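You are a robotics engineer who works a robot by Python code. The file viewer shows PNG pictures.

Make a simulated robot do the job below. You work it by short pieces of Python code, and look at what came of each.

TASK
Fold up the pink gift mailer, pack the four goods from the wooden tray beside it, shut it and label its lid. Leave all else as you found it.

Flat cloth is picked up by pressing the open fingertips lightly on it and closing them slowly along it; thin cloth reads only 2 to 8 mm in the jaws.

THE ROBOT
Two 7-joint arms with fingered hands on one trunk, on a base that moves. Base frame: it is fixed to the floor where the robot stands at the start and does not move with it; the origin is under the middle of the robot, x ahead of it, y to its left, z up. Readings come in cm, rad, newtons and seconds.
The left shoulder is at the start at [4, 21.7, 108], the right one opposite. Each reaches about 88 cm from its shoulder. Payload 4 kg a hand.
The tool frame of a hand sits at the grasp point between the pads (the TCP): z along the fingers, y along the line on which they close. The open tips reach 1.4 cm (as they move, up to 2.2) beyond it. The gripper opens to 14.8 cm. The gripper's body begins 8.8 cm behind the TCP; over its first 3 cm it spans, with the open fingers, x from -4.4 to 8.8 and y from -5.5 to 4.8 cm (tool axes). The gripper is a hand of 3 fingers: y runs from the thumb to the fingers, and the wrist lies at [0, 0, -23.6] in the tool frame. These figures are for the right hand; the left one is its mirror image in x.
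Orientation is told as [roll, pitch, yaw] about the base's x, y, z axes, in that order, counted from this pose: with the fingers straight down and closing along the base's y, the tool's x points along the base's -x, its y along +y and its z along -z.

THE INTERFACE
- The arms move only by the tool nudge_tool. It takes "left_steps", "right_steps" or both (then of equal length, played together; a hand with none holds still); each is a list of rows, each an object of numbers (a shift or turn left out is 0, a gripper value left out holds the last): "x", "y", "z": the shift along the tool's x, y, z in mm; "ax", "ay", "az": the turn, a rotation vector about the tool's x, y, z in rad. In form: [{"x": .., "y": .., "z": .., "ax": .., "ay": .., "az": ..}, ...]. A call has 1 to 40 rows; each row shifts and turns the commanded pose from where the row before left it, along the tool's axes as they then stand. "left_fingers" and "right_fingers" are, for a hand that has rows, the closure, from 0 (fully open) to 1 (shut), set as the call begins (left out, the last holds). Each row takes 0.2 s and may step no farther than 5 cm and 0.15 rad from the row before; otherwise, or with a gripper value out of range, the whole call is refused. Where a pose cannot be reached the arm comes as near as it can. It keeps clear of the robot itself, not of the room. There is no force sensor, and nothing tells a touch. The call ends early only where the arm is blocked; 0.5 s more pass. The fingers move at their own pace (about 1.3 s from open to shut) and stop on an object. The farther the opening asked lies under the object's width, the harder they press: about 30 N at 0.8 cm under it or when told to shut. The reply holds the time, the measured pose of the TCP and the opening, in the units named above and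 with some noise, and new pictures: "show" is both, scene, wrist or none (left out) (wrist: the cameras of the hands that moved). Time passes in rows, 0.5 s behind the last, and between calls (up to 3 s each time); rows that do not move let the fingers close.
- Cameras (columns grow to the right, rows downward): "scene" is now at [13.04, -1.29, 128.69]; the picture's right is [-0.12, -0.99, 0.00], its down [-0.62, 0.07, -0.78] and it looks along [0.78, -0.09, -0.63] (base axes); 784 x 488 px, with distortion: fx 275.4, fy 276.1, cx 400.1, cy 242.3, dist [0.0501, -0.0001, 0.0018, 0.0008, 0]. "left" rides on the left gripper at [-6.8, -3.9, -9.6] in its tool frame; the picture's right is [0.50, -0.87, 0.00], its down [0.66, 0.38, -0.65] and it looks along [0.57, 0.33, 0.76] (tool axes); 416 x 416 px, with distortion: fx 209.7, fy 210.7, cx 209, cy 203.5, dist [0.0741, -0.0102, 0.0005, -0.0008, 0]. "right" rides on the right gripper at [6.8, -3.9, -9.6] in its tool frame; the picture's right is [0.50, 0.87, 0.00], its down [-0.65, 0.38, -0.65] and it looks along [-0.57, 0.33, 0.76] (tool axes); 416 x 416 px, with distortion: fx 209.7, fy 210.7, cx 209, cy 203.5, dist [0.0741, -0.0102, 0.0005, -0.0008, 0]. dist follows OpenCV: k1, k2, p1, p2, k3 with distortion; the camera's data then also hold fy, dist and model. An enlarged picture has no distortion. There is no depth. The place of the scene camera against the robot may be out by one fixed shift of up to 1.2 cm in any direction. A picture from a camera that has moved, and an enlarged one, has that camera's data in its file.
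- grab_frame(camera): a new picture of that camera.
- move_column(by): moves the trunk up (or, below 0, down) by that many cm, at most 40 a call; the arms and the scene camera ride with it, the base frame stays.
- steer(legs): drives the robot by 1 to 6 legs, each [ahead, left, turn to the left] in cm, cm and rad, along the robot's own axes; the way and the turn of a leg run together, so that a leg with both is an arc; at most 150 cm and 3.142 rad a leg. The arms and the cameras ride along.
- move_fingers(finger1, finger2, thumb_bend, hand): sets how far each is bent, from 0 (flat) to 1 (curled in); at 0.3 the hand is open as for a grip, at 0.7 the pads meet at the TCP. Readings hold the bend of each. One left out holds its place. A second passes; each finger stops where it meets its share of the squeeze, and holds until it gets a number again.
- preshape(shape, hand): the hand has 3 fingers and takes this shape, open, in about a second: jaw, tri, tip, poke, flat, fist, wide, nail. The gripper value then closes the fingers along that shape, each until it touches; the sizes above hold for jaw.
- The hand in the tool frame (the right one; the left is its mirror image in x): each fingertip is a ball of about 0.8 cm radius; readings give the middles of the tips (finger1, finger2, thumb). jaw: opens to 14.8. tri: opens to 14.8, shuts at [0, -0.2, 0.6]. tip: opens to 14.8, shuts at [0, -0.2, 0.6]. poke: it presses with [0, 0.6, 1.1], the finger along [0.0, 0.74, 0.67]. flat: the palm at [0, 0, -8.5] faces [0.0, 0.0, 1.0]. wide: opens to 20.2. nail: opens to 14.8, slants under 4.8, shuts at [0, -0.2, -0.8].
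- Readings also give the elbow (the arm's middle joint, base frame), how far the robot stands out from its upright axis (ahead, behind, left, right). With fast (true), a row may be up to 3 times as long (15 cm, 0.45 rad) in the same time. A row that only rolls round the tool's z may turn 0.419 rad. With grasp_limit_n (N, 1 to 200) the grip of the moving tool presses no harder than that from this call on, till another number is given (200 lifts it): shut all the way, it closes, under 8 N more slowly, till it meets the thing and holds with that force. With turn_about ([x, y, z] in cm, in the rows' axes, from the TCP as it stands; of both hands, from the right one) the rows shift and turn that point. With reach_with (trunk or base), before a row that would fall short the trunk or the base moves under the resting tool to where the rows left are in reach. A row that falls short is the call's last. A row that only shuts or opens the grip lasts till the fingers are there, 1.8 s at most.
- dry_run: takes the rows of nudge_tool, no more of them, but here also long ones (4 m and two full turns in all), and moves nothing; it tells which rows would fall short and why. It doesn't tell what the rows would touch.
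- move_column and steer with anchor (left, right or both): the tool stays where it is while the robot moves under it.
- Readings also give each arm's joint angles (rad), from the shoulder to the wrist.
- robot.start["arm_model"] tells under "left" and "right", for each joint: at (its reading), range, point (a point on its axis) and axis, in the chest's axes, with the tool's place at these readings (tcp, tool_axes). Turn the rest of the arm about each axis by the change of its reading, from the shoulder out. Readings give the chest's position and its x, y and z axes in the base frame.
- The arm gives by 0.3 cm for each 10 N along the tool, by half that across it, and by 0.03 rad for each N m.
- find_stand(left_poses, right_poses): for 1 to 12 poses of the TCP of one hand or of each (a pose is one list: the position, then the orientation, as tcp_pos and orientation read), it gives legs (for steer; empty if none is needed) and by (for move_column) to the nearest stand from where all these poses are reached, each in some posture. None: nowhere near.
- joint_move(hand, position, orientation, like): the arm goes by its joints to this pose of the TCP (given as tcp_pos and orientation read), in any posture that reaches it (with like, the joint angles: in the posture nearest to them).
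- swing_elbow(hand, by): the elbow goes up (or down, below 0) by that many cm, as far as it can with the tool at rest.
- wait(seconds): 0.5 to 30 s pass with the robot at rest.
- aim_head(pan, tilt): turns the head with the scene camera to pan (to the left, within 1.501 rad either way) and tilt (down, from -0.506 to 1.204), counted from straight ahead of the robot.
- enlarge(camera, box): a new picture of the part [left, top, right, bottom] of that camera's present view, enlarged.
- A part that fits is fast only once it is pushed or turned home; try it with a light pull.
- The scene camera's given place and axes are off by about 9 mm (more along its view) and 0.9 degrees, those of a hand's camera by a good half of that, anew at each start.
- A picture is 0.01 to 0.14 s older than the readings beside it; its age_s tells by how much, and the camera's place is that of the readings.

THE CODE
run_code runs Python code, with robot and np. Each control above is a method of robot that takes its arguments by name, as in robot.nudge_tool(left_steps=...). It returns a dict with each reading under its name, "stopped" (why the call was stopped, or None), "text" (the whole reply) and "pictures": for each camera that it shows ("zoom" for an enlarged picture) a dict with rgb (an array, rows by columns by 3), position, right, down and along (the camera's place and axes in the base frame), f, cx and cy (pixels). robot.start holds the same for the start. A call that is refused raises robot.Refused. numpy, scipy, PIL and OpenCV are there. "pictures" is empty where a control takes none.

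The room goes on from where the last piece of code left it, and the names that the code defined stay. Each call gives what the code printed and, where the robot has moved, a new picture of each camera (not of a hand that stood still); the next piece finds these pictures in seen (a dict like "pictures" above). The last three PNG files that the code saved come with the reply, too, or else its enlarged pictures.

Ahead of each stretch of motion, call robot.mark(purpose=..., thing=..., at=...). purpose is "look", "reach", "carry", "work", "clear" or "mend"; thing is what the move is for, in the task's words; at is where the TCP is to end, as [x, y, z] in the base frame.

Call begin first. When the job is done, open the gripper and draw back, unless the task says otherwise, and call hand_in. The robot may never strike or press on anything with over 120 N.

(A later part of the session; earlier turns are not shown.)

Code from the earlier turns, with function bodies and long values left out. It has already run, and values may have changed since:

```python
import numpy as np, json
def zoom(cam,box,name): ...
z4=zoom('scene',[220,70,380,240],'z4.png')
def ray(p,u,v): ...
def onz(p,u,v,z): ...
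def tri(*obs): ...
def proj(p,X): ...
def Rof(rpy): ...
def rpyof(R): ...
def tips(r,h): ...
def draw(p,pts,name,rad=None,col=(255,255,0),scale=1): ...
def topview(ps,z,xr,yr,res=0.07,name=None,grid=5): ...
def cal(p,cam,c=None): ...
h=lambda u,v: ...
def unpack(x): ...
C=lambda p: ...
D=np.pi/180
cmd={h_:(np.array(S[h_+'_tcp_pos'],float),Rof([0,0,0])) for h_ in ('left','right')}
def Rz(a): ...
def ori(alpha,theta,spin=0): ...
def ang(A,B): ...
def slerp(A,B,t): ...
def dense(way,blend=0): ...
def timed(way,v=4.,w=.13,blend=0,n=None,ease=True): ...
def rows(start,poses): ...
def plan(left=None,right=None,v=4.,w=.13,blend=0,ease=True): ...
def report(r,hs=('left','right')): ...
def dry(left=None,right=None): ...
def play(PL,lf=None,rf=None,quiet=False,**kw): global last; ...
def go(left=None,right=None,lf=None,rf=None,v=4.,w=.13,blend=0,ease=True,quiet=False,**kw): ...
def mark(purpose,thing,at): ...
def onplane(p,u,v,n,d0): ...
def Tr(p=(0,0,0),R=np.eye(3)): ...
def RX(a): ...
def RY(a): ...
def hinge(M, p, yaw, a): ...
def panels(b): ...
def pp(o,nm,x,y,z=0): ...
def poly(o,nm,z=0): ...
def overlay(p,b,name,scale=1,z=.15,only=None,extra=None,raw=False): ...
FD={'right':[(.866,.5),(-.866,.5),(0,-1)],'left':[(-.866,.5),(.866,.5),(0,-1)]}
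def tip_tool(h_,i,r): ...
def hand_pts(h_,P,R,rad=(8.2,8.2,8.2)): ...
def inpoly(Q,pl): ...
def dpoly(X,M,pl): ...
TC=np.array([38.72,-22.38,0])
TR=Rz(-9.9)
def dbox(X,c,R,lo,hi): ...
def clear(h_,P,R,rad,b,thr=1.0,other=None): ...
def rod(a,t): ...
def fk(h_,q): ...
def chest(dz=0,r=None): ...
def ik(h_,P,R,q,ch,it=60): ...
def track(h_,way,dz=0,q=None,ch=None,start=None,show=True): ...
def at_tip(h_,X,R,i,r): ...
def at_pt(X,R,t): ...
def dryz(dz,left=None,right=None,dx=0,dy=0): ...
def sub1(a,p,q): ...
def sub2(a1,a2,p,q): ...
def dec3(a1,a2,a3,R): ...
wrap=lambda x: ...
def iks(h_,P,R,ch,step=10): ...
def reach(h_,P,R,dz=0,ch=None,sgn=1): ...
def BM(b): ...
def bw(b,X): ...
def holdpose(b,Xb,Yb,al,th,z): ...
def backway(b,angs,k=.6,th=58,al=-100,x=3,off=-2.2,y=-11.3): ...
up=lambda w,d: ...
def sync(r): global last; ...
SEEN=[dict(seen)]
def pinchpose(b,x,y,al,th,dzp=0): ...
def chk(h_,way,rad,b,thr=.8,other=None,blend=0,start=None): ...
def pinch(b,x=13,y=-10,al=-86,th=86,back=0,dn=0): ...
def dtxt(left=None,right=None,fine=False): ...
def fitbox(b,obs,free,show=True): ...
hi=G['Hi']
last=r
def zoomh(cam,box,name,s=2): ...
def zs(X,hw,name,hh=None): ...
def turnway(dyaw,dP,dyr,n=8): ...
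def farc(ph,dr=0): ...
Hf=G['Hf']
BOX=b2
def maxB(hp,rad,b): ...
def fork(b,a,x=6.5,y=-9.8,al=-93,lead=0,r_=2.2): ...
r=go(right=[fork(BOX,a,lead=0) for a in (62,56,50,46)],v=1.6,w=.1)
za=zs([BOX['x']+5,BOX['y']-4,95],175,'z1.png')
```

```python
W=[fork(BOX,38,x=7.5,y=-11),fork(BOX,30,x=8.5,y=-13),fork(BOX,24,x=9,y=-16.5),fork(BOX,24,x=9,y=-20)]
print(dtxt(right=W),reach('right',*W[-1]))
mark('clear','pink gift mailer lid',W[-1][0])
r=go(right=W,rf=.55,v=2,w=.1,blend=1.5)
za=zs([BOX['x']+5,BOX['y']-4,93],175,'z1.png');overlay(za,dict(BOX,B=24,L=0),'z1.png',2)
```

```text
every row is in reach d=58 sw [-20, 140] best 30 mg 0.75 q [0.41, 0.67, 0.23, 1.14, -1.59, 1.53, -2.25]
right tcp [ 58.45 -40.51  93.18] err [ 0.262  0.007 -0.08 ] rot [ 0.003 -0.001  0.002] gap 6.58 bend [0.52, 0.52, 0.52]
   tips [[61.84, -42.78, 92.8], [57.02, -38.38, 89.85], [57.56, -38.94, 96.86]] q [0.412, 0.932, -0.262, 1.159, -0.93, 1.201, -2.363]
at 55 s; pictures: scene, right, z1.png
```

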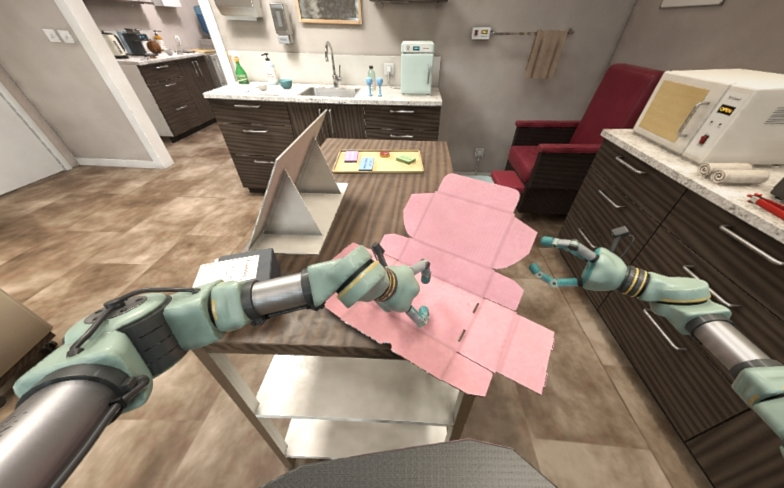

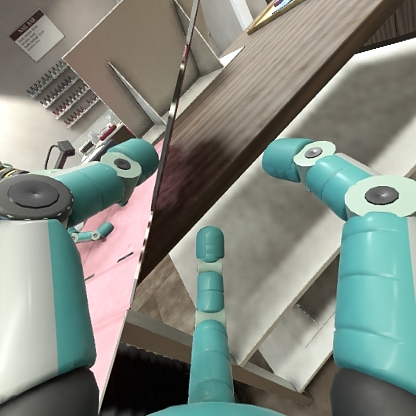

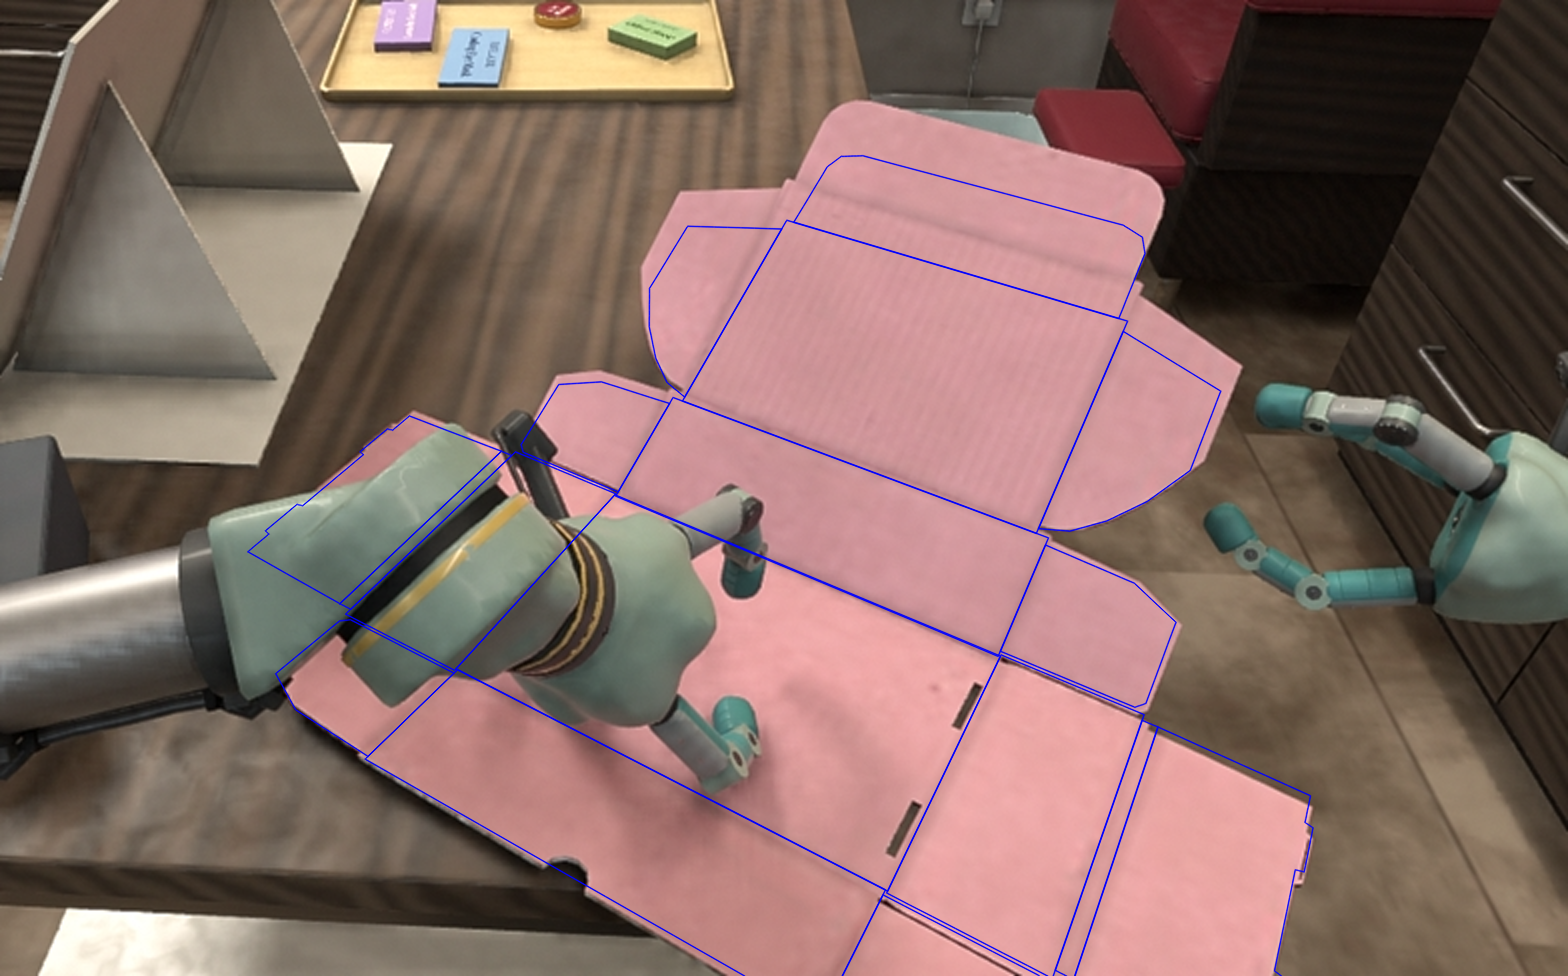

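```python
b3=fitbox(dict(BOX,B=33,L=1),[(za,'base',7.78,-11.57,h(1001,659)),(za,'base',-7.78,-11.57,h(885,898)),(za,'iR',hi,7.03,h(1312,807)),(za,'iL',hi,-7.03,h(413,411)),(za,'F',Hf,-11.45,h(359,757)),
 (za,'dR',5.9,11.9,h(1242,367)),(za,'dL',5.9,-11.9,h(680,191)),(za,'lid',14.55,-10.8,h(1142,283)),(za,'lid',14.55,10.8,h(786,179)),(za,'eBR',7.15,5.3,h(1182,622)),(za,'eBL',7.15,-5.3,h(556,375)),(za,'eBL',4.7,-6.5,h(600,371)),(za,'B',7.2,-11.45,h(1050,531))],['x','y','yaw','B','L'])
overlay(za,b3,'z1.png',2)
overlay(cal(seen['right'],'right'),b3,'z2.png',2,only=['base','B','lid','tuck','dR','eBR'])
zb=zs([BOX['x']-18,BOX['y']+12,86],60,'z3.png')
```

```text
{'x': 53.4, 'y': -10.64, 'yaw': -39.37, 'B': 38.23, 'L': -2.73} res [ 1.  -0.1 -1.9  0.4 -0.1 -0.6  0.8  1.2  1.7 -0.9 -0.8 -1.6  0.1  0.   0.4  1.2 -1.7  0.5 -0.2  0.7  0.3  0.1 -0.8 -0.1  1.2  0.9]
at 55 s; pictures: z1.png, z2.png, z3.png
```

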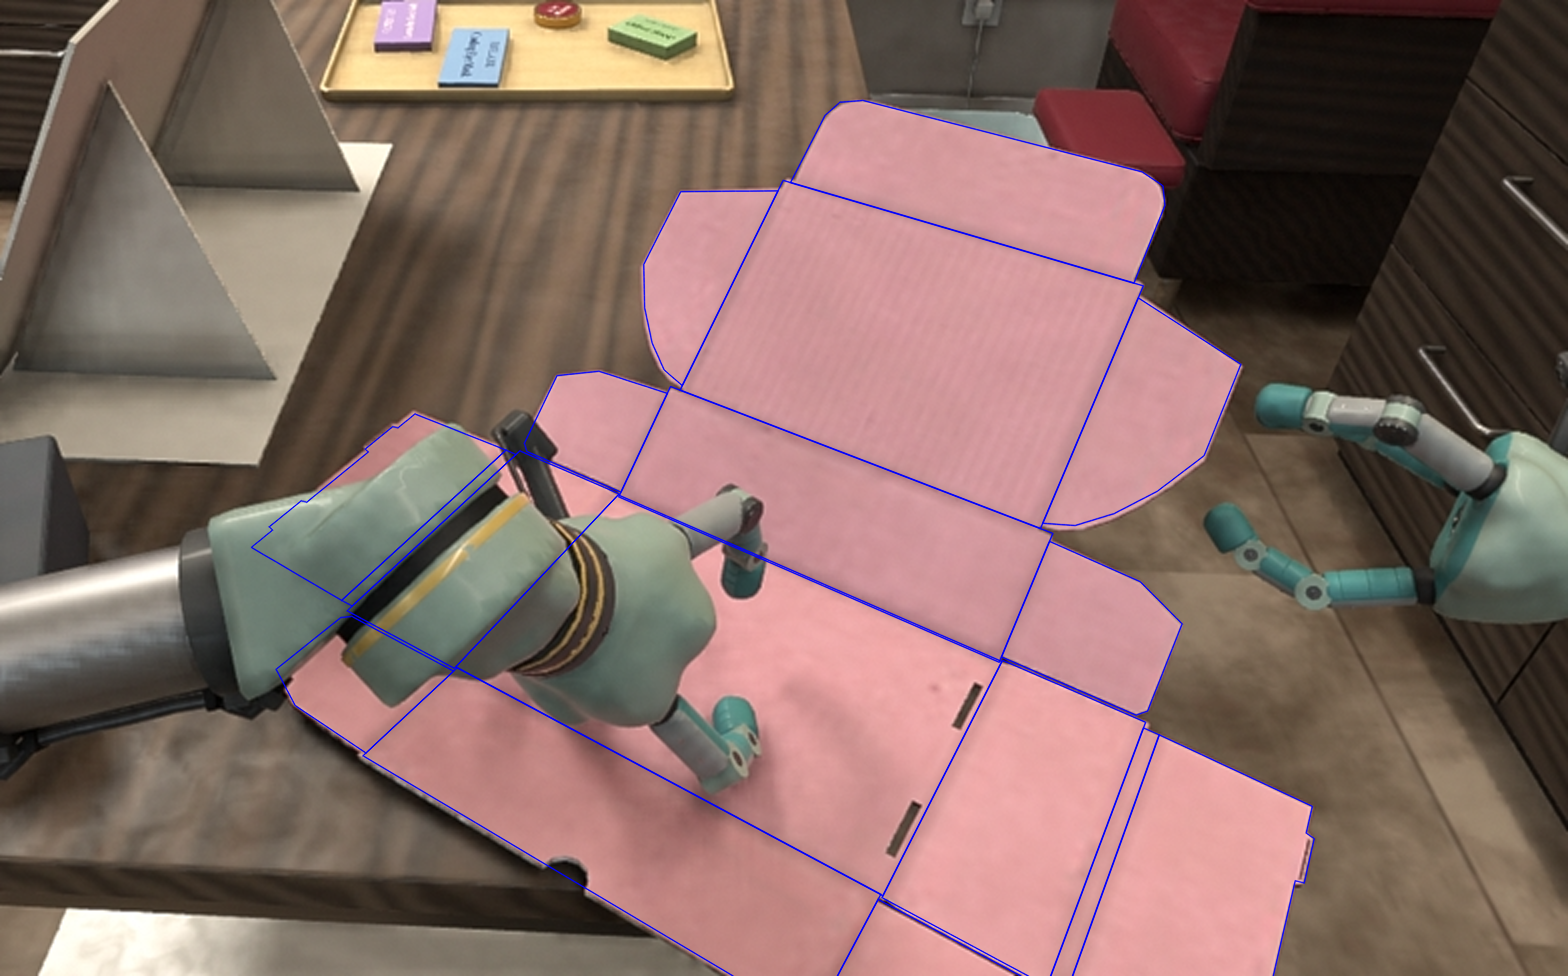

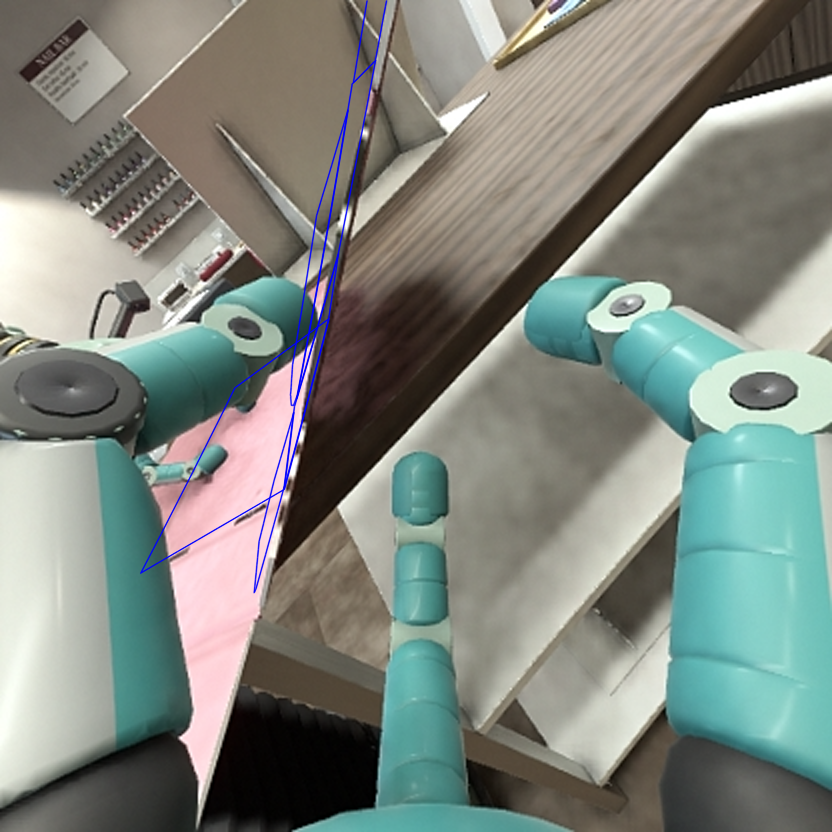

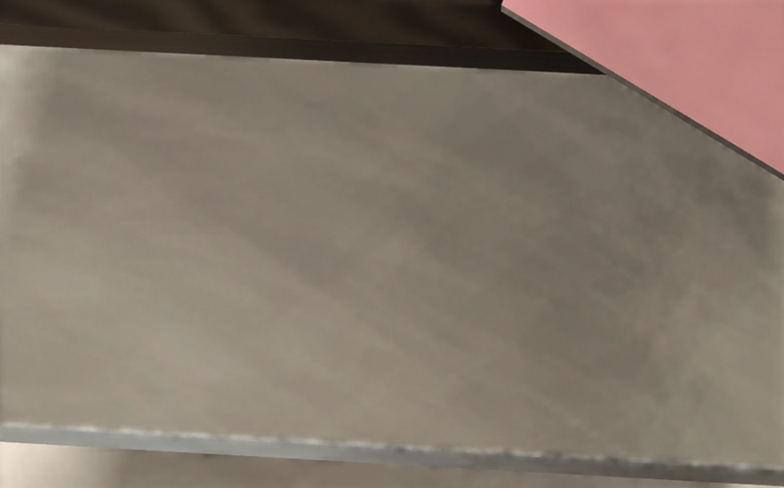

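```python
BOX=dict(b3,B=37,L=-2)
def hand_pts(h_,P,R,rad=(8.2,8.2,8.2),nail=False):
    o=[]
    for i,r in enumerate(rad):
        tz=.6
        if isinstance(r,(tuple,list)): r,tz=r
        d=np.array(FD[h_][i]);b=np.array([3.4,-8.9]);t=np.array([r,tz])
        sl=np.interp(r,[1,3.5,8.2],[25,15,-7])*D if tz>.3 else np.interp(tz,[-.8,.3],[62,25])*D
        j=t+2.1*np.array([np.sin(sl),-np.cos(sl)]);L=np.linalg.norm(j-b);u=(j-b)/L
        a=min(5.1,(5.1**2-3.7**2+L*L)/(2*L));m=b+a*u+np.sqrt(max(0,5.1**2-a*a))*np.array([u[1],-u[0]])
        for k,(A,B_,n,rr) in enumerate(((t,t,1,.8),(t*.7+j*.3,j,3,.8),(j,m,5,.85),(m,b,6,.95))):
            for s in np.linspace(A,B_,n): o.append(('f%d%s'%(i,'tdmp'[k]),[d[0]*s[0],d[1]*s[0],s[1]],rr))
        o.append(('palm',[d[0]*2.9,d[1]*2.9,-10.5],2))
    sx=1 if h_=='right' else -1
    o+=[('palm',[0,0,-12.3],3.7),('wrist',[0,0,-16],3.6),('wrist',[0,0,-20],4.5),('wrist',[0,0,-24],6),('cam',[sx*6.8,-3.9,-10.5],1.6),('cam',[sx*7.7,-4.5,-12],1.6),('cam',[sx*5,-2.9,-11.5],1)]
    return [x[0] for x in o],np.array([x[1] for x in o])@R.T+P,np.array([x[2] for x in o])
# easel: apex and feet from two scene views
pS=C(robot.grab_frame(camera='scene')['pictures']['scene'])
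print('support foot',onz(za,*h(275,378),86.6),onz(za,*h(17,370),86.6))
print('apex',tri((za,*h(108,82)),(cal(SEEN[0]['scene'],'scene'),287,171)))
print('far top corner',tri((C(z4),457,32),(pS,327,110)))
def campush(b,B,R,L=5,r0=12.,Y=-9.3,gap=0.,rad=8.2):
    o=panels(dict(b,B=B,L=L));M=o['lid'][0];n=M[:3,2]
    sup=max((R@tip_tool('right',i,rad))@n for i in range(3))
    foot=pp(o,'lid',r0-7.2,Y,-.15-.8-gap)
    return foot-n*sup-(R[:,2]-n*(n@R[:,2]))*.6,R
def Rcam(B): return Rz(BOX['yaw'])@RY(-np.interp(B,[30,165],[30,50]))@ori(np.interp(B,[30,165],[-93,-93]),np.interp(B,[30,165],[88,88]),0)
LR=((3.6,-.35),)*3
hp=at_pt(bw(BOX,[-3,23.5,87.29]),ori(BOX['yaw']+150,30),[0,1.75,-.35])
print(hp[0],reach('left',*hp),'cam',hp[0]+hp[1]@[-7.5,-4.3,-11])
W=[]
for B in (33,45,60,80,100,120,140,155,165):
    w=campush(BOX,B,Rcam(B),L=np.interp(B,[33,100],[0,5]));W.append(w);b=dict(BOX,B=B,L=np.interp(B,[33,100],[0,5]))
    print(B,w[0],clear('right',*w,(8.2,)*3,b,1.5),reach('right',*w)[:40],'| L',{k:v for k,v in clear('left',*hp,LR,b,2.5).items() if k not in('iL','table','sL')})
print(dtxt(right=W))
```

```text
support foot [80.1   14.259 86.6  ] [82.885 31.006 86.6  ]
apex (array([ 29.258,   4.847, 128.901]), [0.032955561452910856, 0.03295556145292226])
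far top corner (array([112.77 ,  11.282, 112.492]), [0.02854780769237436, 0.028547807692361836])
[66.583  7.85  87.862] d=59 sw [-50, 140] best 90 mg 0.80 q [1.44, 0.4, -1.58, 1.03, -1.65, 1.22, -1.02] cam [72.977 12.154 99.538]
33 [ 64.591 -32.627  85.176] {'lid': ('f2t', 0.0), 'dR': ('f2m', 0.13)} d=61 sw [-30, 150] best 20 mg 0.43 q [0. | L {'eFL': ('f1m', 2.09), 'oL': ('f1d', 1.38)}
45 [ 64.428 -32.494  88.638] {'lid': ('f2t', -0.0), 'dR': ('f2m', 0.1)} d=59 sw [-30, 140] best 30 mg 0.55 q [0. | L {'eFL': ('f1m', 2.09), 'oL': ('f1d', 1.38)}
60 [ 63.091 -31.397  92.922] {'lid': ('f2t', -0.0), 'dR': ('f2m', 0.06), 'table': ('f1t', 1.45)} d=56 sw [-30, 140] best 30 mg 0.74 q [0. | L {'eFL': ('f1m', 2.09), 'oL': ('f1d', 1.38)}
80 [ 59.436 -28.397  97.409] {'lid': ('f2t', 0.0), 'dR': ('f2m', -0.0)} d=50 sw [-30, 130] best 30 mg 0.92 q [0. | L {'eFL': ('f1m', 2.09), 'oL': ('f1d', 1.38)}
100 [ 55.226 -24.942  99.474] {'B': ('f1m', 0.11), 'eBR': ('f1m', 0.15), 'lid': ('f1m', 1.0), 'dR': ('f2m', 1.09)} d=44 sw [-30, 170] best 10 mg 0.66 q [0. | L {'eFL': ('f1m', 2.09), 'oL': ('f1d', 1.38)}
120 [ 52.727 -22.891 100.694] {'B': ('f1t', 0.02), 'eBR': ('f1m', 0.17), 'lid': ('f1t', 0.04), 'dR': ('f1m', 0.13)} d=41 sw [-30, 170] best 0 mg 0.52 q [0.3 | L {'eFL': ('f1m', 2.09), 'oL': ('f1d', 1.38)}
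140 [ 49.47  -20.218 100.707] {'B': ('f1t', 1.11), 'lid': ('f1t', 0.0), 'dR': ('f1m', 0.09)} d=37 sw [-30, 160] best -10 mg 0.37 q [0 | L {'eFL': ('f1m', 2.09), 'oL': ('f1d', 1.38)}
155 [ 46.829 -18.051  99.485] {'lid': ('f1t', -0.0), 'dR': ('f1m', 0.13)} d=34 sw [-30, 160] best -10 mg 0.28 q [0 | L {'eFL': ('f1m', 2.09), 'eBL': ('f2t', 2.5), 'oL': ('f1d', 1.38)}
165 [ 45.163 -16.684  97.994] {'lid': ('f1t', -0.0), 'dR': ('f1m', 0.15)} d=33 sw [-30, 120] best -10 mg 0.24 q [0 | L {'eFL': ('f1m', 2.09), 'oL': ('f1d', 1.38)}
every row is in reach
at 55 s; pictures: scene
```

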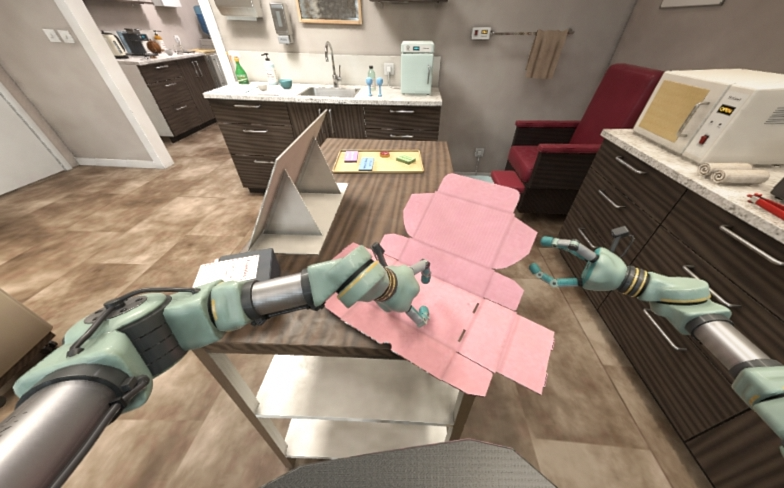

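```python
hp=at_pt(bw(BOX,[-2.5,23.3,87.29]),ori(BOX['yaw']+160,30),[0,1.75,-.35])
def cp(B,**k):
    k.setdefault('r0',np.interp(B,[30,75,120,165],[14,13,12.5,11.5]));k.setdefault('L',np.interp(B,[33,100],[0,5]))
    return campush(BOX,B,Rcam(B),**k)
lw=[up(cmd['left'],2.5),up(hp,3),up(hp,-.35)]
rw=[cp(33,Y=-20.5,gap=.8),cp(33,gap=.8)]
print(chk('left',lw,LR,BOX,1.5,blend=2),chk('right',rw,(8.2,)*3,BOX,1.5,blend=1.5))
ARC=[cp(B) for B in range(36,163,6)]
print(chk('right',ARC,(8.2,)*3,None,3,start=rw[-1]))
t=dtxt(left=lw);t2=dtxt(right=rw+ARC);print(t,t2)
if t.startswith('every') and t2.startswith('every'):
    mark('reach','pink gift mailer lid',rw[-1][0])
    r=go(left=lw,right=rw,rf=0.0,v=2.6,blend=1.5)
```

```text
{'base': ('f0t', 0.4, 0, [53.1, -9.3, 88.6]), 'table': ('f0t', 0.02, 26, [67.1, 7.5, 87.5]), 'oL': ('f1d', 0.72, 26, [67.1, 7.5, 87.5]), 'sL': ('f1t', 0.17, 26, [67.1, 7.5, 87.5]), 'iL': ('f0t', -0.33, 26, [67.1, 7.5, 87.5])} {}
{'table': ('f1t', 1.8, 9, [63.2, -31.5, 94.6])}
every row is in reach every row is in reach
left tcp [67.09  7.45 87.79] err [-0.018 -0.056  0.278] rot [-0.003 -0.    -0.006] gap 5.54 bend [0.57, 0.57, 0.46]
   tips [[68.94, 10.44, 87.24], [63.47, 7.41, 87.27], [68.56, 4.97, 89.97]] q [1.358, 0.422, -1.398, 1.162, -1.955, 1.258, -0.712]
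right tcp [ 66.31 -33.73  85.51] err [ 0.129  0.202 -0.048] rot [ 0.003 -0.003  0.005] gap 14.62 bend [0.3, 0.3, 0.31]
   tips [[72.69, -38.96, 85.62], [63.81, -30.49, 78.38], [63.64, -30.53, 92.6]] q [0.663, 0.632, -0.384, 0.723, -1.065, 1.286, -2.71]
at 59 s; pictures: scene, right, left
```

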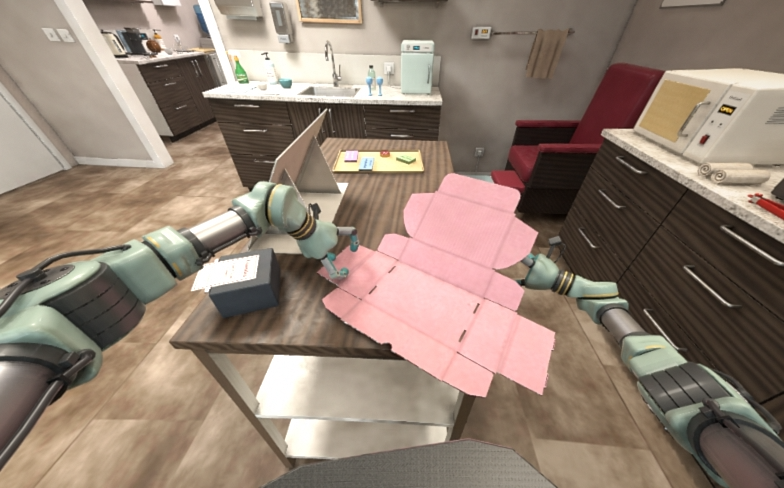

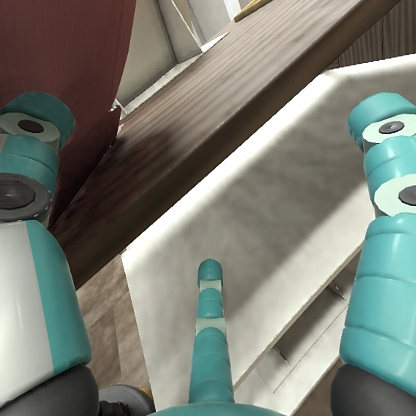

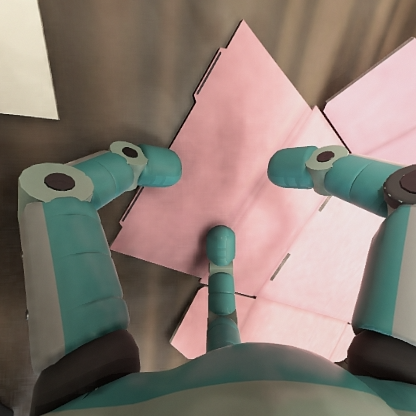

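```python
mark('work','pink gift mailer back wall',ARC[-1][0])
r=go(right=ARC,v=2.2,blend=.6);report(r,['left'])
za=zs([BOX['x'],BOX['y'],88],175,'z1.png');overlay(za,dict(BOX,B=162,L=5),'z1.png',2)
```

```text
right tcp [ 45.93 -17.34  98.44] err [-0.042  0.008  0.039] rot [0.006 0.    0.007] gap 14.77 bend [0.3, 0.3, 0.3]
   tips [[51.96, -22.21, 101.1], [45.38, -15.68, 90.41], [41.66, -12.84, 103.83]] q [0.208, 1.143, -0.621, 2.26, -1.251, -0.065, -1.719]
left tcp [67.09  7.42 87.83] err [-0.018 -0.086  0.318] rot [-0.002 -0.001 -0.007] gap 5.56 bend [0.57, 0.57, 0.46]
   tips [[68.92, 10.48, 87.23], [63.47, 7.38, 87.31], [68.55, 4.93, 90.01]] q [1.356, 0.421, -1.398, 1.157, -1.953, 1.257, -0.717]
at 64 s; pictures: scene, right, z1.png
```

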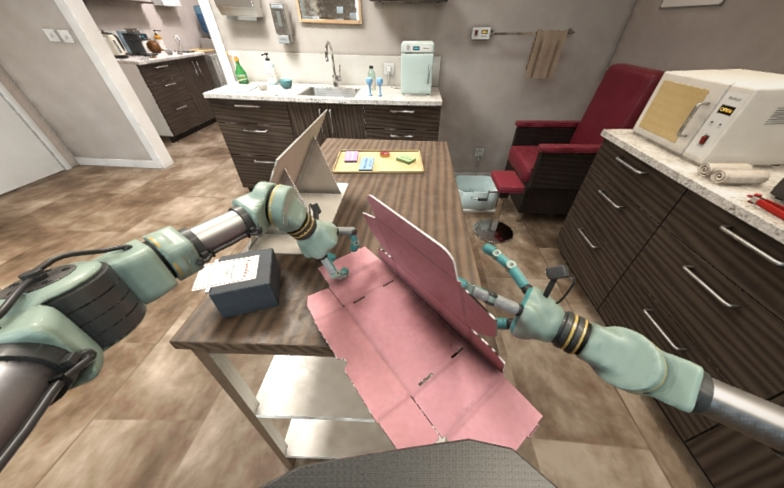

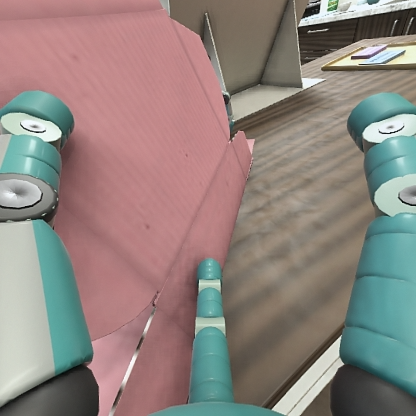

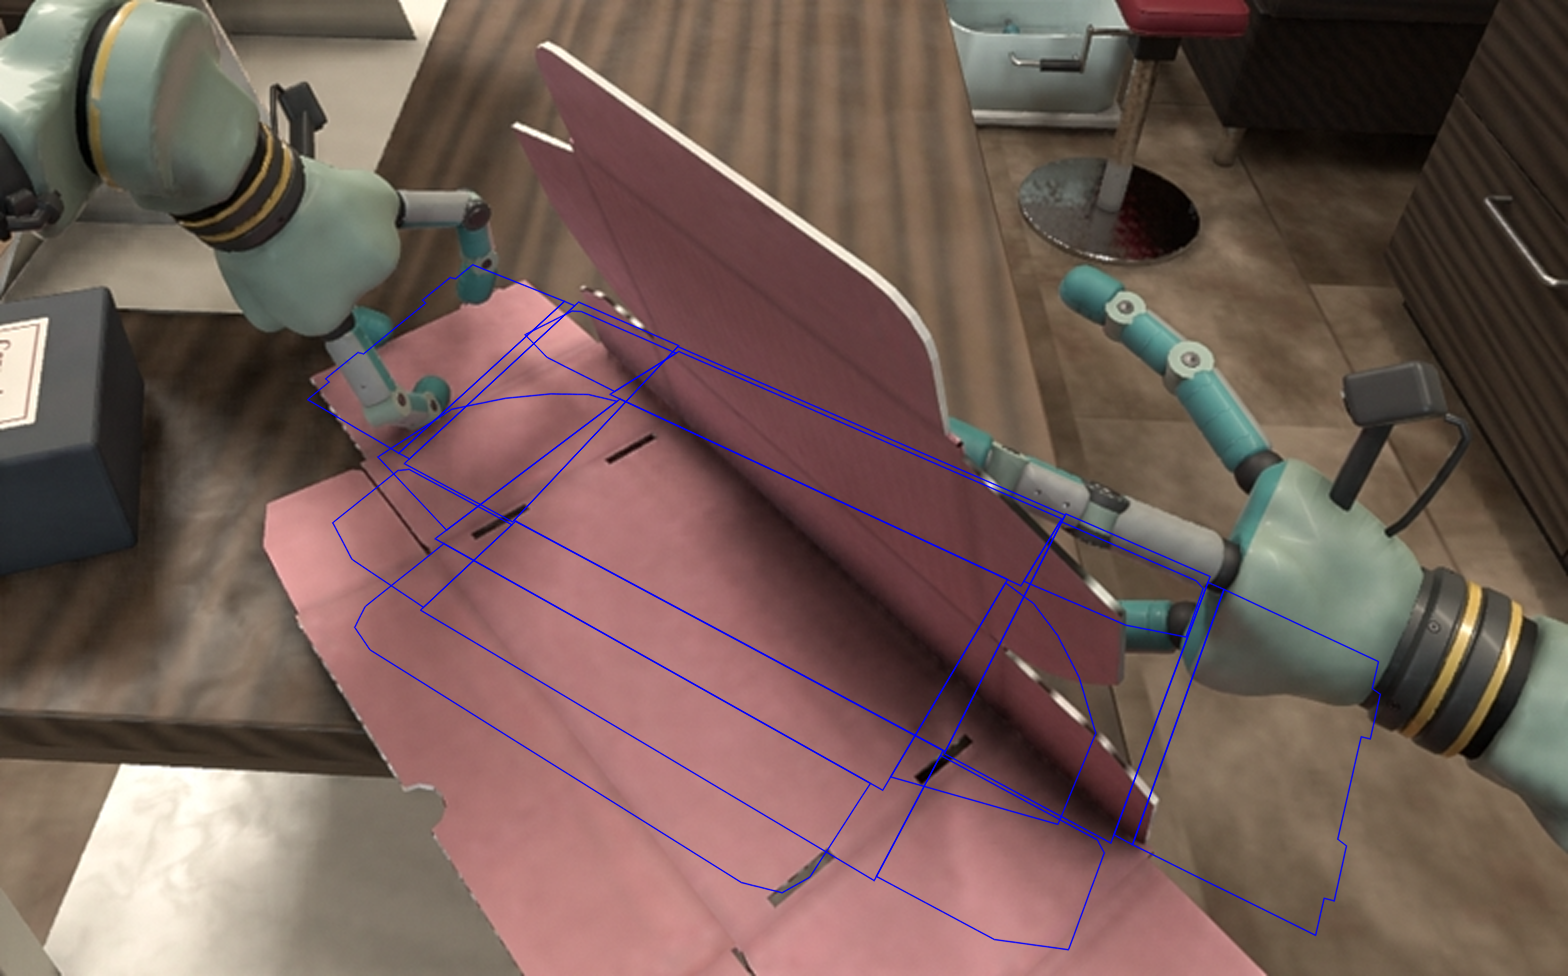

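```python
za1=za
za=C(zoom('scene',[280,180,580,460],'z1.png'))
b4=fitbox(dict(BOX,x=45,y=-7,yaw=-58,B=115,L=5),[(za1,'base',-7.78,11.57,h(428,552)),(za1,'base',-7.78,-11.57,h(736,950)),(za1,'iL',hi,7.03,h(311,377)),(za1,'iL',hi,-7.03,h(527,284)),(za1,'F',Hf,-11.45,h(296,613)),(za1,'eFL',7.15,5.3,h(266,504)),
(za1,'dL',5.9,-11.9,h(513,127)),(za1,'dR',5.9,11.9,h(1121,616)),(za1,'lid',14.55,-10.8,h(958,443)),(za1,'B',7.2,-11.45,h(1005,652)),(za1,'eBL',7.15,-5.3,h(581,290)),(za1,'base',-5.6,11.1,h(474,537)),(za1,'base',5.6,11.1,h(655,436)),(za1,'base',5.6,-11.1,h(970,738))],['x','y','yaw','B','L','F'])
overlay(za,b4,'z1.png',2)
overlay(cal(robot.grab_frame(camera='left')['pictures']['left'],'left'),b4,'z2.png',2)
def com(b):
    o=panels(b);m=0;c=np.zeros(3)
    for k,(M,pl) in o.items():
        pl=np.array(pl,float);x,y=pl.T;cr=x*np.roll(y,-1)-np.roll(x,-1)*y;A=cr.sum()/2
        cc=np.array([((x+np.roll(x,-1))*cr).sum(),((y+np.roll(y,-1))*cr).sum()])/(6*A);m+=abs(A);c+=abs(A)*pp(o,k,*cc)
    return c/m
print('com',com(b4),'table coords',(com(b4)-TC)@TR)
Mb=np.linalg.inv(BM(b4));print([(Mb@np.r_[t,1])[:3] for t in tips(last,'left')],[(Mb@np.r_[t,1])[:3] for t in tips(last,'right')])
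```

```text
{'x': 47.31, 'y': -5.42, 'yaw': -59.08, 'B': 104.52, 'L': 3.63, 'F': 8.52} res [ 0.6  0.8 -0.6 -0.3 -0.   0.8 -1.3 -1.5  0.8  0.2  0.7 -0.4  1.3 -0.3 -1.2 -1.4  2.2  3.6 -1.5 -1.2 -0.4 -0.2 -0.4  0.5  0.2 -0.1 -0.7  0. ]
com [47.464 -5.672 91.784] table coords [ 5.741 17.962 91.784]
[array([-2.54 , 26.704, 87.234]), array([-2.68 , 20.436, 87.31 ]), array([ 2.031, 23.541, 90.013])] [array([ 16.794,  -4.634, 101.101]), array([ 7.813, -6.933, 90.409]), array([  3.46 ,  -8.662, 103.828])]
at 64 s; pictures: z1.png, z2.png
```

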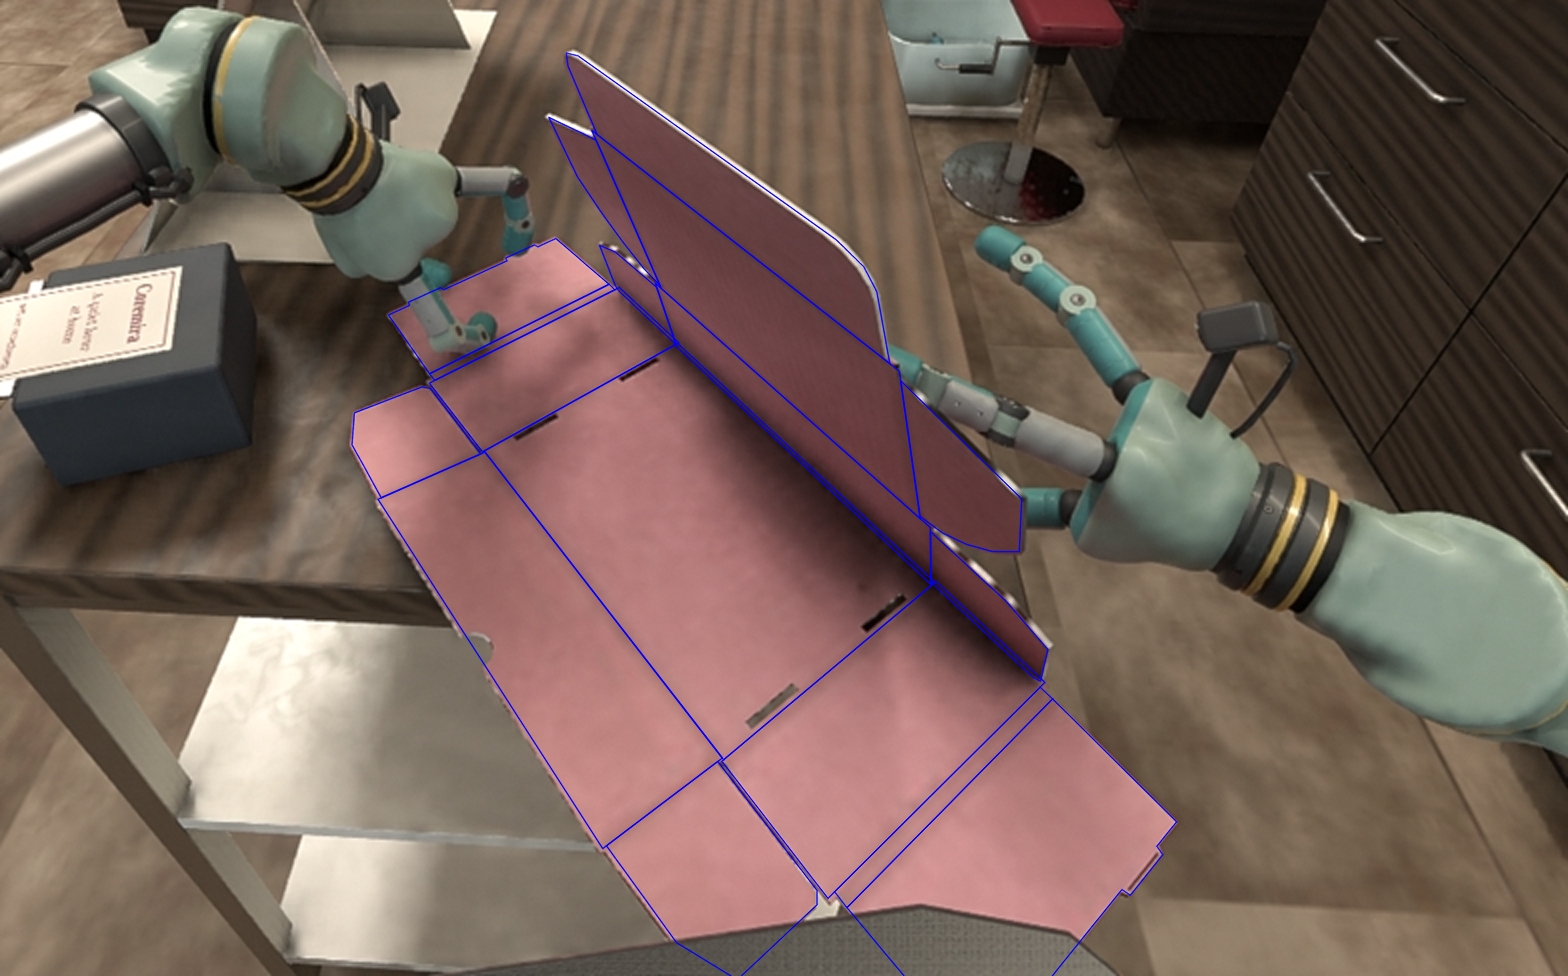

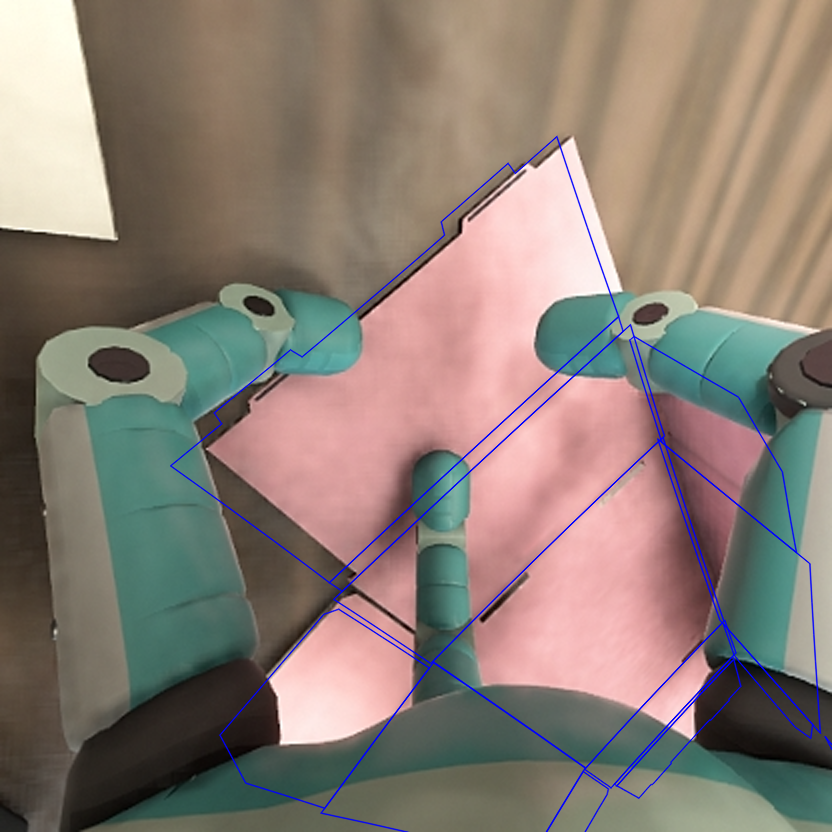

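```python
BOX=b4
def bR(b): return Rz(b['yaw'])
R0r=cmd['right'][1];o=panels(BOX);print('thumb in lid',np.linalg.inv(o['lid'][0])@np.r_[tips(last,'right')[2],1])
def thumbpush(B,k=1.,pre=18,tilt=0):
    t=(B-104.5)/(168-104.5);L=np.interp(B,[104.5,125,160,168],[3.6,6,6,4])
    o=panels(dict(BOX,B=B,L=L));X=pp(o,'lid',np.interp(t,[0,.5,1],[10.8,7,3]),-8.7,-.95)
    roll=k*(B-104.5)+pre*min(1,t*8)
    R=bR(BOX)@RY(-roll)@bR(BOX).T@R0r
    return at_tip('right',X,R,2,8.2),dict(BOX,B=B,L=L)
for k in (1,.85,.7):
    W=[]
    for B in (108,112,120,130,140,150,160,168):
        w,b=thumbpush(B,k);W.append(w)
        if k==.85: print(B,w[0],clear('right',*w,(8.2,)*3,b,3,(*cmd['left'],LR)),{k_:v for k_,v in clear('left',*cmd['left'],LR,b,1.5).items() if k_ in('dL','eBL','lid','tuck')},reach('right',*w)[:60])
    print(k,dtxt(right=W))
```

```text
thumb in lid [10.76  -8.662 -1.07   1.   ]
1 right hand would fall short: row 6, 7, 8 (row 6: joint 4, 7 at its end (1 is at the shoulder); short by 0.7 cm and 0.087 rad; the last pose is in reach with the trunk moved by 5.0 cm; with reach_with the robot looks for a place fr
108 [ 45.75  -17.301  99.047] {'B': ('f1t', 2.07), 'lid': ('f2t', 0.0), 'dR': ('f2m', 0.67)} {} d=33 sw [-20, 160] best -20 mg 0.22 q [0.29, -0.16, 0.68, 2.
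112 [ 45.59  -17.034  99.795] {'lid': ('f2t', 0.0), 'dR': ('f2m', 0.71)} {} d=31 sw [-20, 160] best -10 mg 0.16 q [0.24, -0.04, 0.55, 2.
120 [ 44.827 -15.761  98.98 ] {'lid': ('f2t', -0.0), 'dR': ('f2m', 0.71)} {} d=30 sw [-20, 160] best -10 mg 0.11 q [0.21, -0.06, 0.51, 2.
130 [ 44.101 -14.548  97.684] {'lid': ('f2t', -0.0), 'dR': ('f2m', 0.7)} {} d=29 sw [-10, 160] best -10 mg 0.07 q [0.17, -0.09, 0.47, 2.
140 [ 43.631 -13.763  96.371] {'lid': ('f2t', 0.0), 'dR': ('f2m', 0.69), 'table': ('f1t', 2.88)} {} d=28 sw [-10, 120] best -10 mg 0.05 q [0.12, -0.11, 0.43, 2.
150 [ 43.373 -13.332  95.097] {'lid': ('f2t', -0.0), 'dR': ('f2m', 0.68), 'table': ('f1t', 2.4)} {} d=28 sw [0, 120] best 0 mg 0.03 q [0.03, 0.01, 0.29, 2.48, -
160 [ 43.284 -13.184  93.973] {'B': ('f2m', 2.95), 'lid': ('f2t', 0.0), 'dR': ('f2m', 0.67), 'table': ('f1t', 2.2)} {'dL': ('f1p', 0.02)} d=28 sw [10, 120] best 10 mg 0.02 q [-0.03, 0.14, 0.16, 2.49
168 [ 43.335 -13.268  93.329] {'base': ('f2t', 1.91), 'B': ('f2m', 2.15), 'eBR': ('f2m', 2.53), 'oR': ('f2m', 2.64), 'lid': ('f2t', 0.0), 'dR': ('f2m', 0.68), 'table': ('f1t', 2.37)} {'dL': ('f1p', 0.69)} d=27 sw [-10, 130] best 10 mg 0.02 q [-0.04, 0.13, 0.14, 2.5
0.85 every row is in reach
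0.7 every row is in reach
at 64 s; pictures: scene
```

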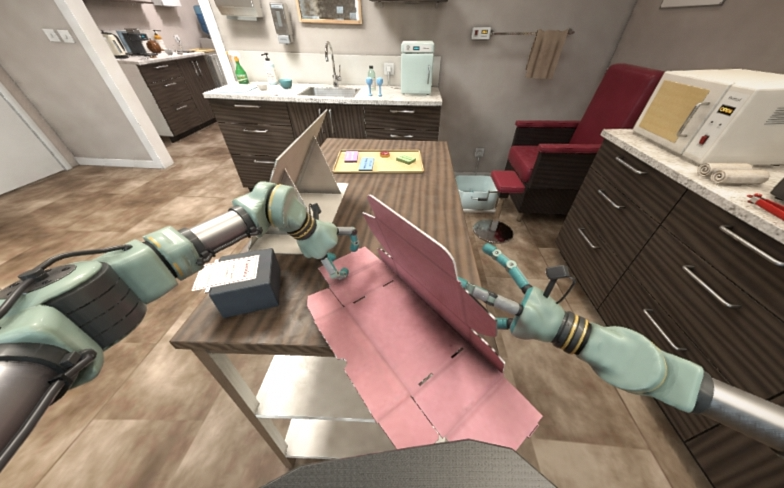

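```python
def thumbpush(B,k=.8,pre=18,off=0):
    t=(B-104.5)/(168-104.5);L=np.interp(B,[104.5,125,160,168],[3.6,6,6,4])
    o=panels(dict(BOX,B=B,L=L));X=pp(o,'lid',np.interp(t,[0,.5,1],[10.8,6.5,3]),np.interp(t,[0,.5],[-8.7,-4]),-.95-off)
    roll=k*(B-104.5)+pre*np.clip(t*8,0,1)
    R=bR(BOX)@RY(-roll)@bR(BOX).T@R0r
    return at_tip('right',X,R,2,8.2),dict(BOX,B=B,L=L)
Bs=list(range(108,169,3));TW=[thumbpush(B)[0] for B in Bs]
print(dtxt(right=TW),[clear('right',*thumbpush(B)[0],(8.2,)*3,thumbpush(B)[1],1.5) for B in (111,135,168)])
mark('mend','pink gift mailer back wall',TW[-1][0])
r=go(right=TW[:10],v=1.3,w=.1);report(r,['left'])
za=C(zoom('scene',[280,180,580,460],'z1.png'));overlay(za,thumbpush(135)[1],'z1.png',2)
```

```text
every row is in reach [{'lid': ('f2t', 0.0), 'dR': ('f2m', 1.03)}, {'lid': ('f2t', 0.0)}, {'lid': ('f2t', 0.0)}]
right tcp [ 47.84 -11.86  96.4 ] err [-0.065  0.252 -0.116] rot [0.007 0.003 0.001] gap 14.77 bend [0.3, 0.3, 0.3]
   tips [[51.95, -13.61, 103.27], [50.3, -15.22, 89.31], [42.55, -5.57, 96.31]] q [1.211, 1.108, -1.77, 2.347, -0.398, -0.632, -2.8]
left tcp [67.16  7.38 87.79] err [ 0.052 -0.126  0.278] rot [-0.003 -0.    -0.006] gap 5.57 bend [0.57, 0.57, 0.46]
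   tips [[69.06, 10.46, 87.15], [63.64, 7.3, 87.11], [68.63, 4.9, 89.97]] q [1.356, 0.421, -1.398, 1.157, -1.953, 1.257, -0.716]
at 66 s; pictures: scene, right, z1.png
```

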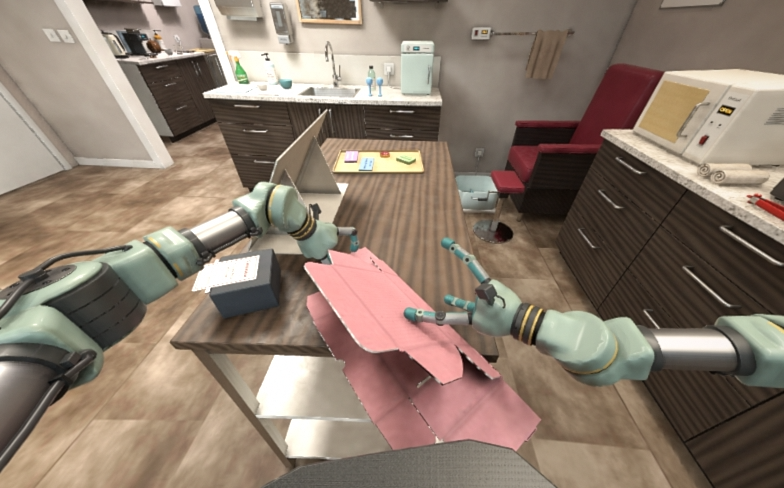

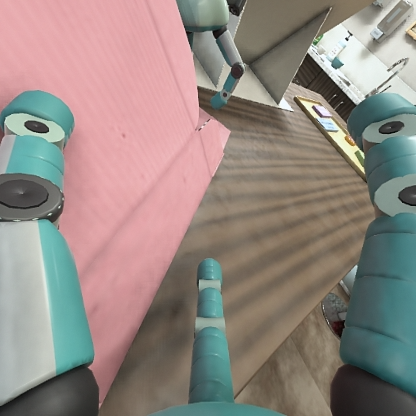

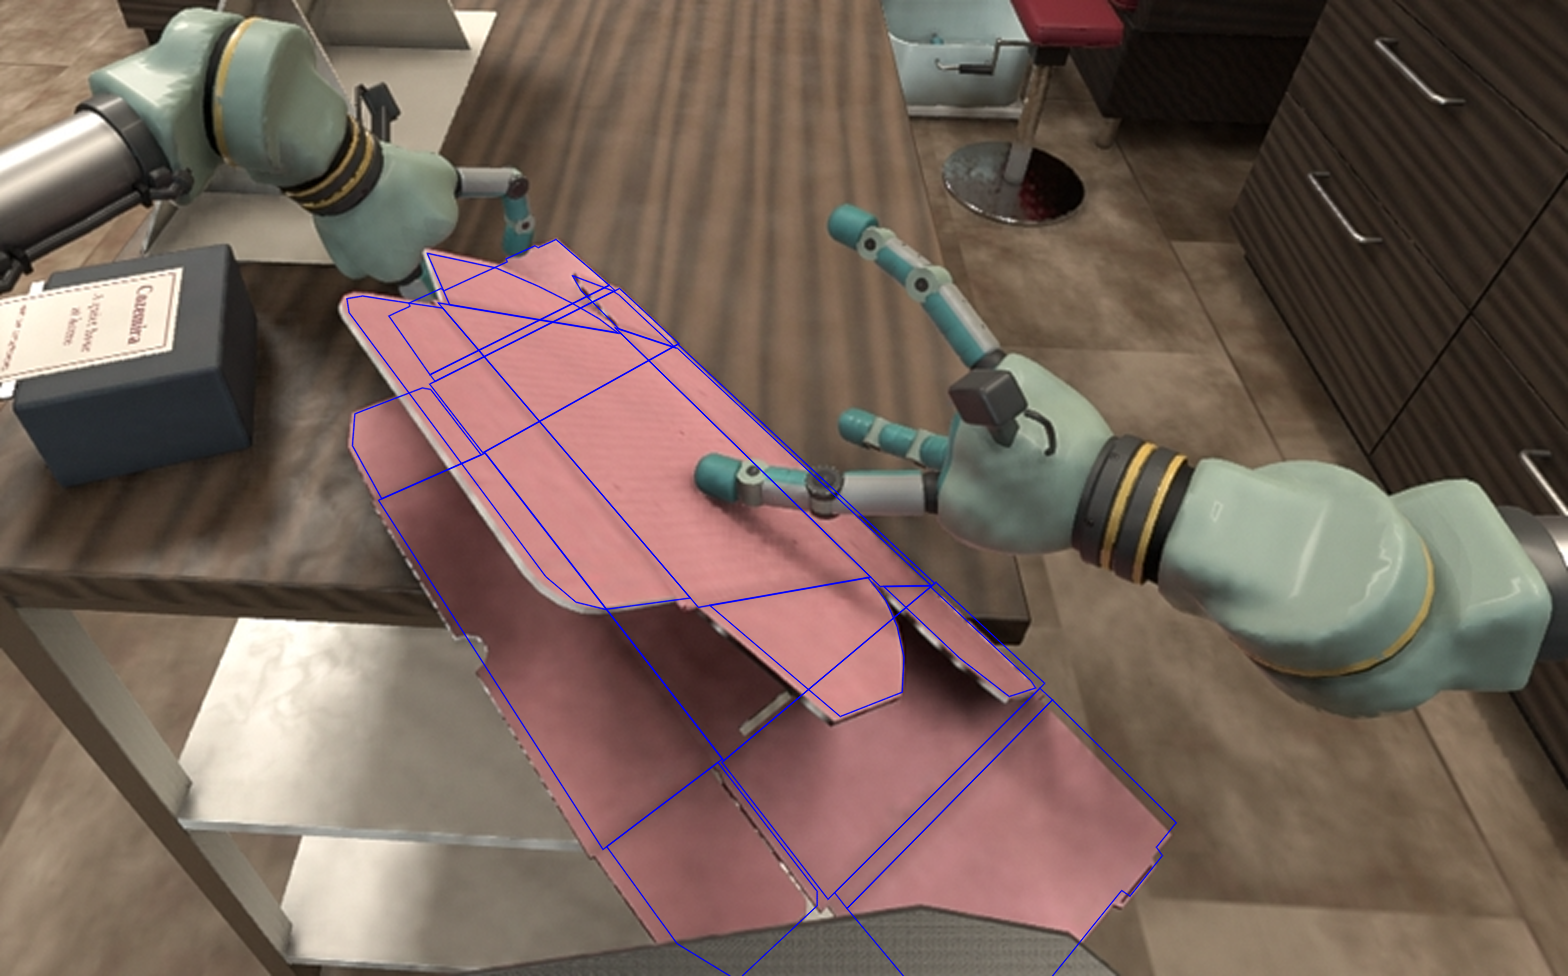

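```python
print(dtxt(right=TW[10:]))
mark('work','pink gift mailer back wall',TW[-1][0])
r=go(right=TW[10:],v=1.2,w=.1);report(r,['left'])
za=C(zoom('scene',[280,180,580,460],'z1.png'));overlay(za,thumbpush(168)[1],'z1.png',2)
```

```text
every row is in reach
right tcp [ 47.24 -10.58  93.64] err [-0.24   0.463  0.703] rot [0.041 0.015 0.014] gap 14.71 bend [0.3, 0.3, 0.3]
   tips [[49.67, -9.61, 101.41], [51.11, -16.06, 88.9], [42.35, -5.03, 90.15]] q [1.459, 0.949, -2.173, 2.384, -0.34, -1.002, -2.985]
left tcp [67.14  7.58 87.69] err [0.032 0.074 0.178] rot [-0.004  0.001 -0.001] gap 5.62 bend [0.56, 0.57, 0.45]
   tips [[69.03, 10.67, 87.04], [63.64, 7.47, 87.22], [68.62, 5.11, 89.88]] q [1.353, 0.417, -1.396, 1.148, -1.951, 1.255, -0.721]
at 68 s; pictures: scene, right, z1.png
```

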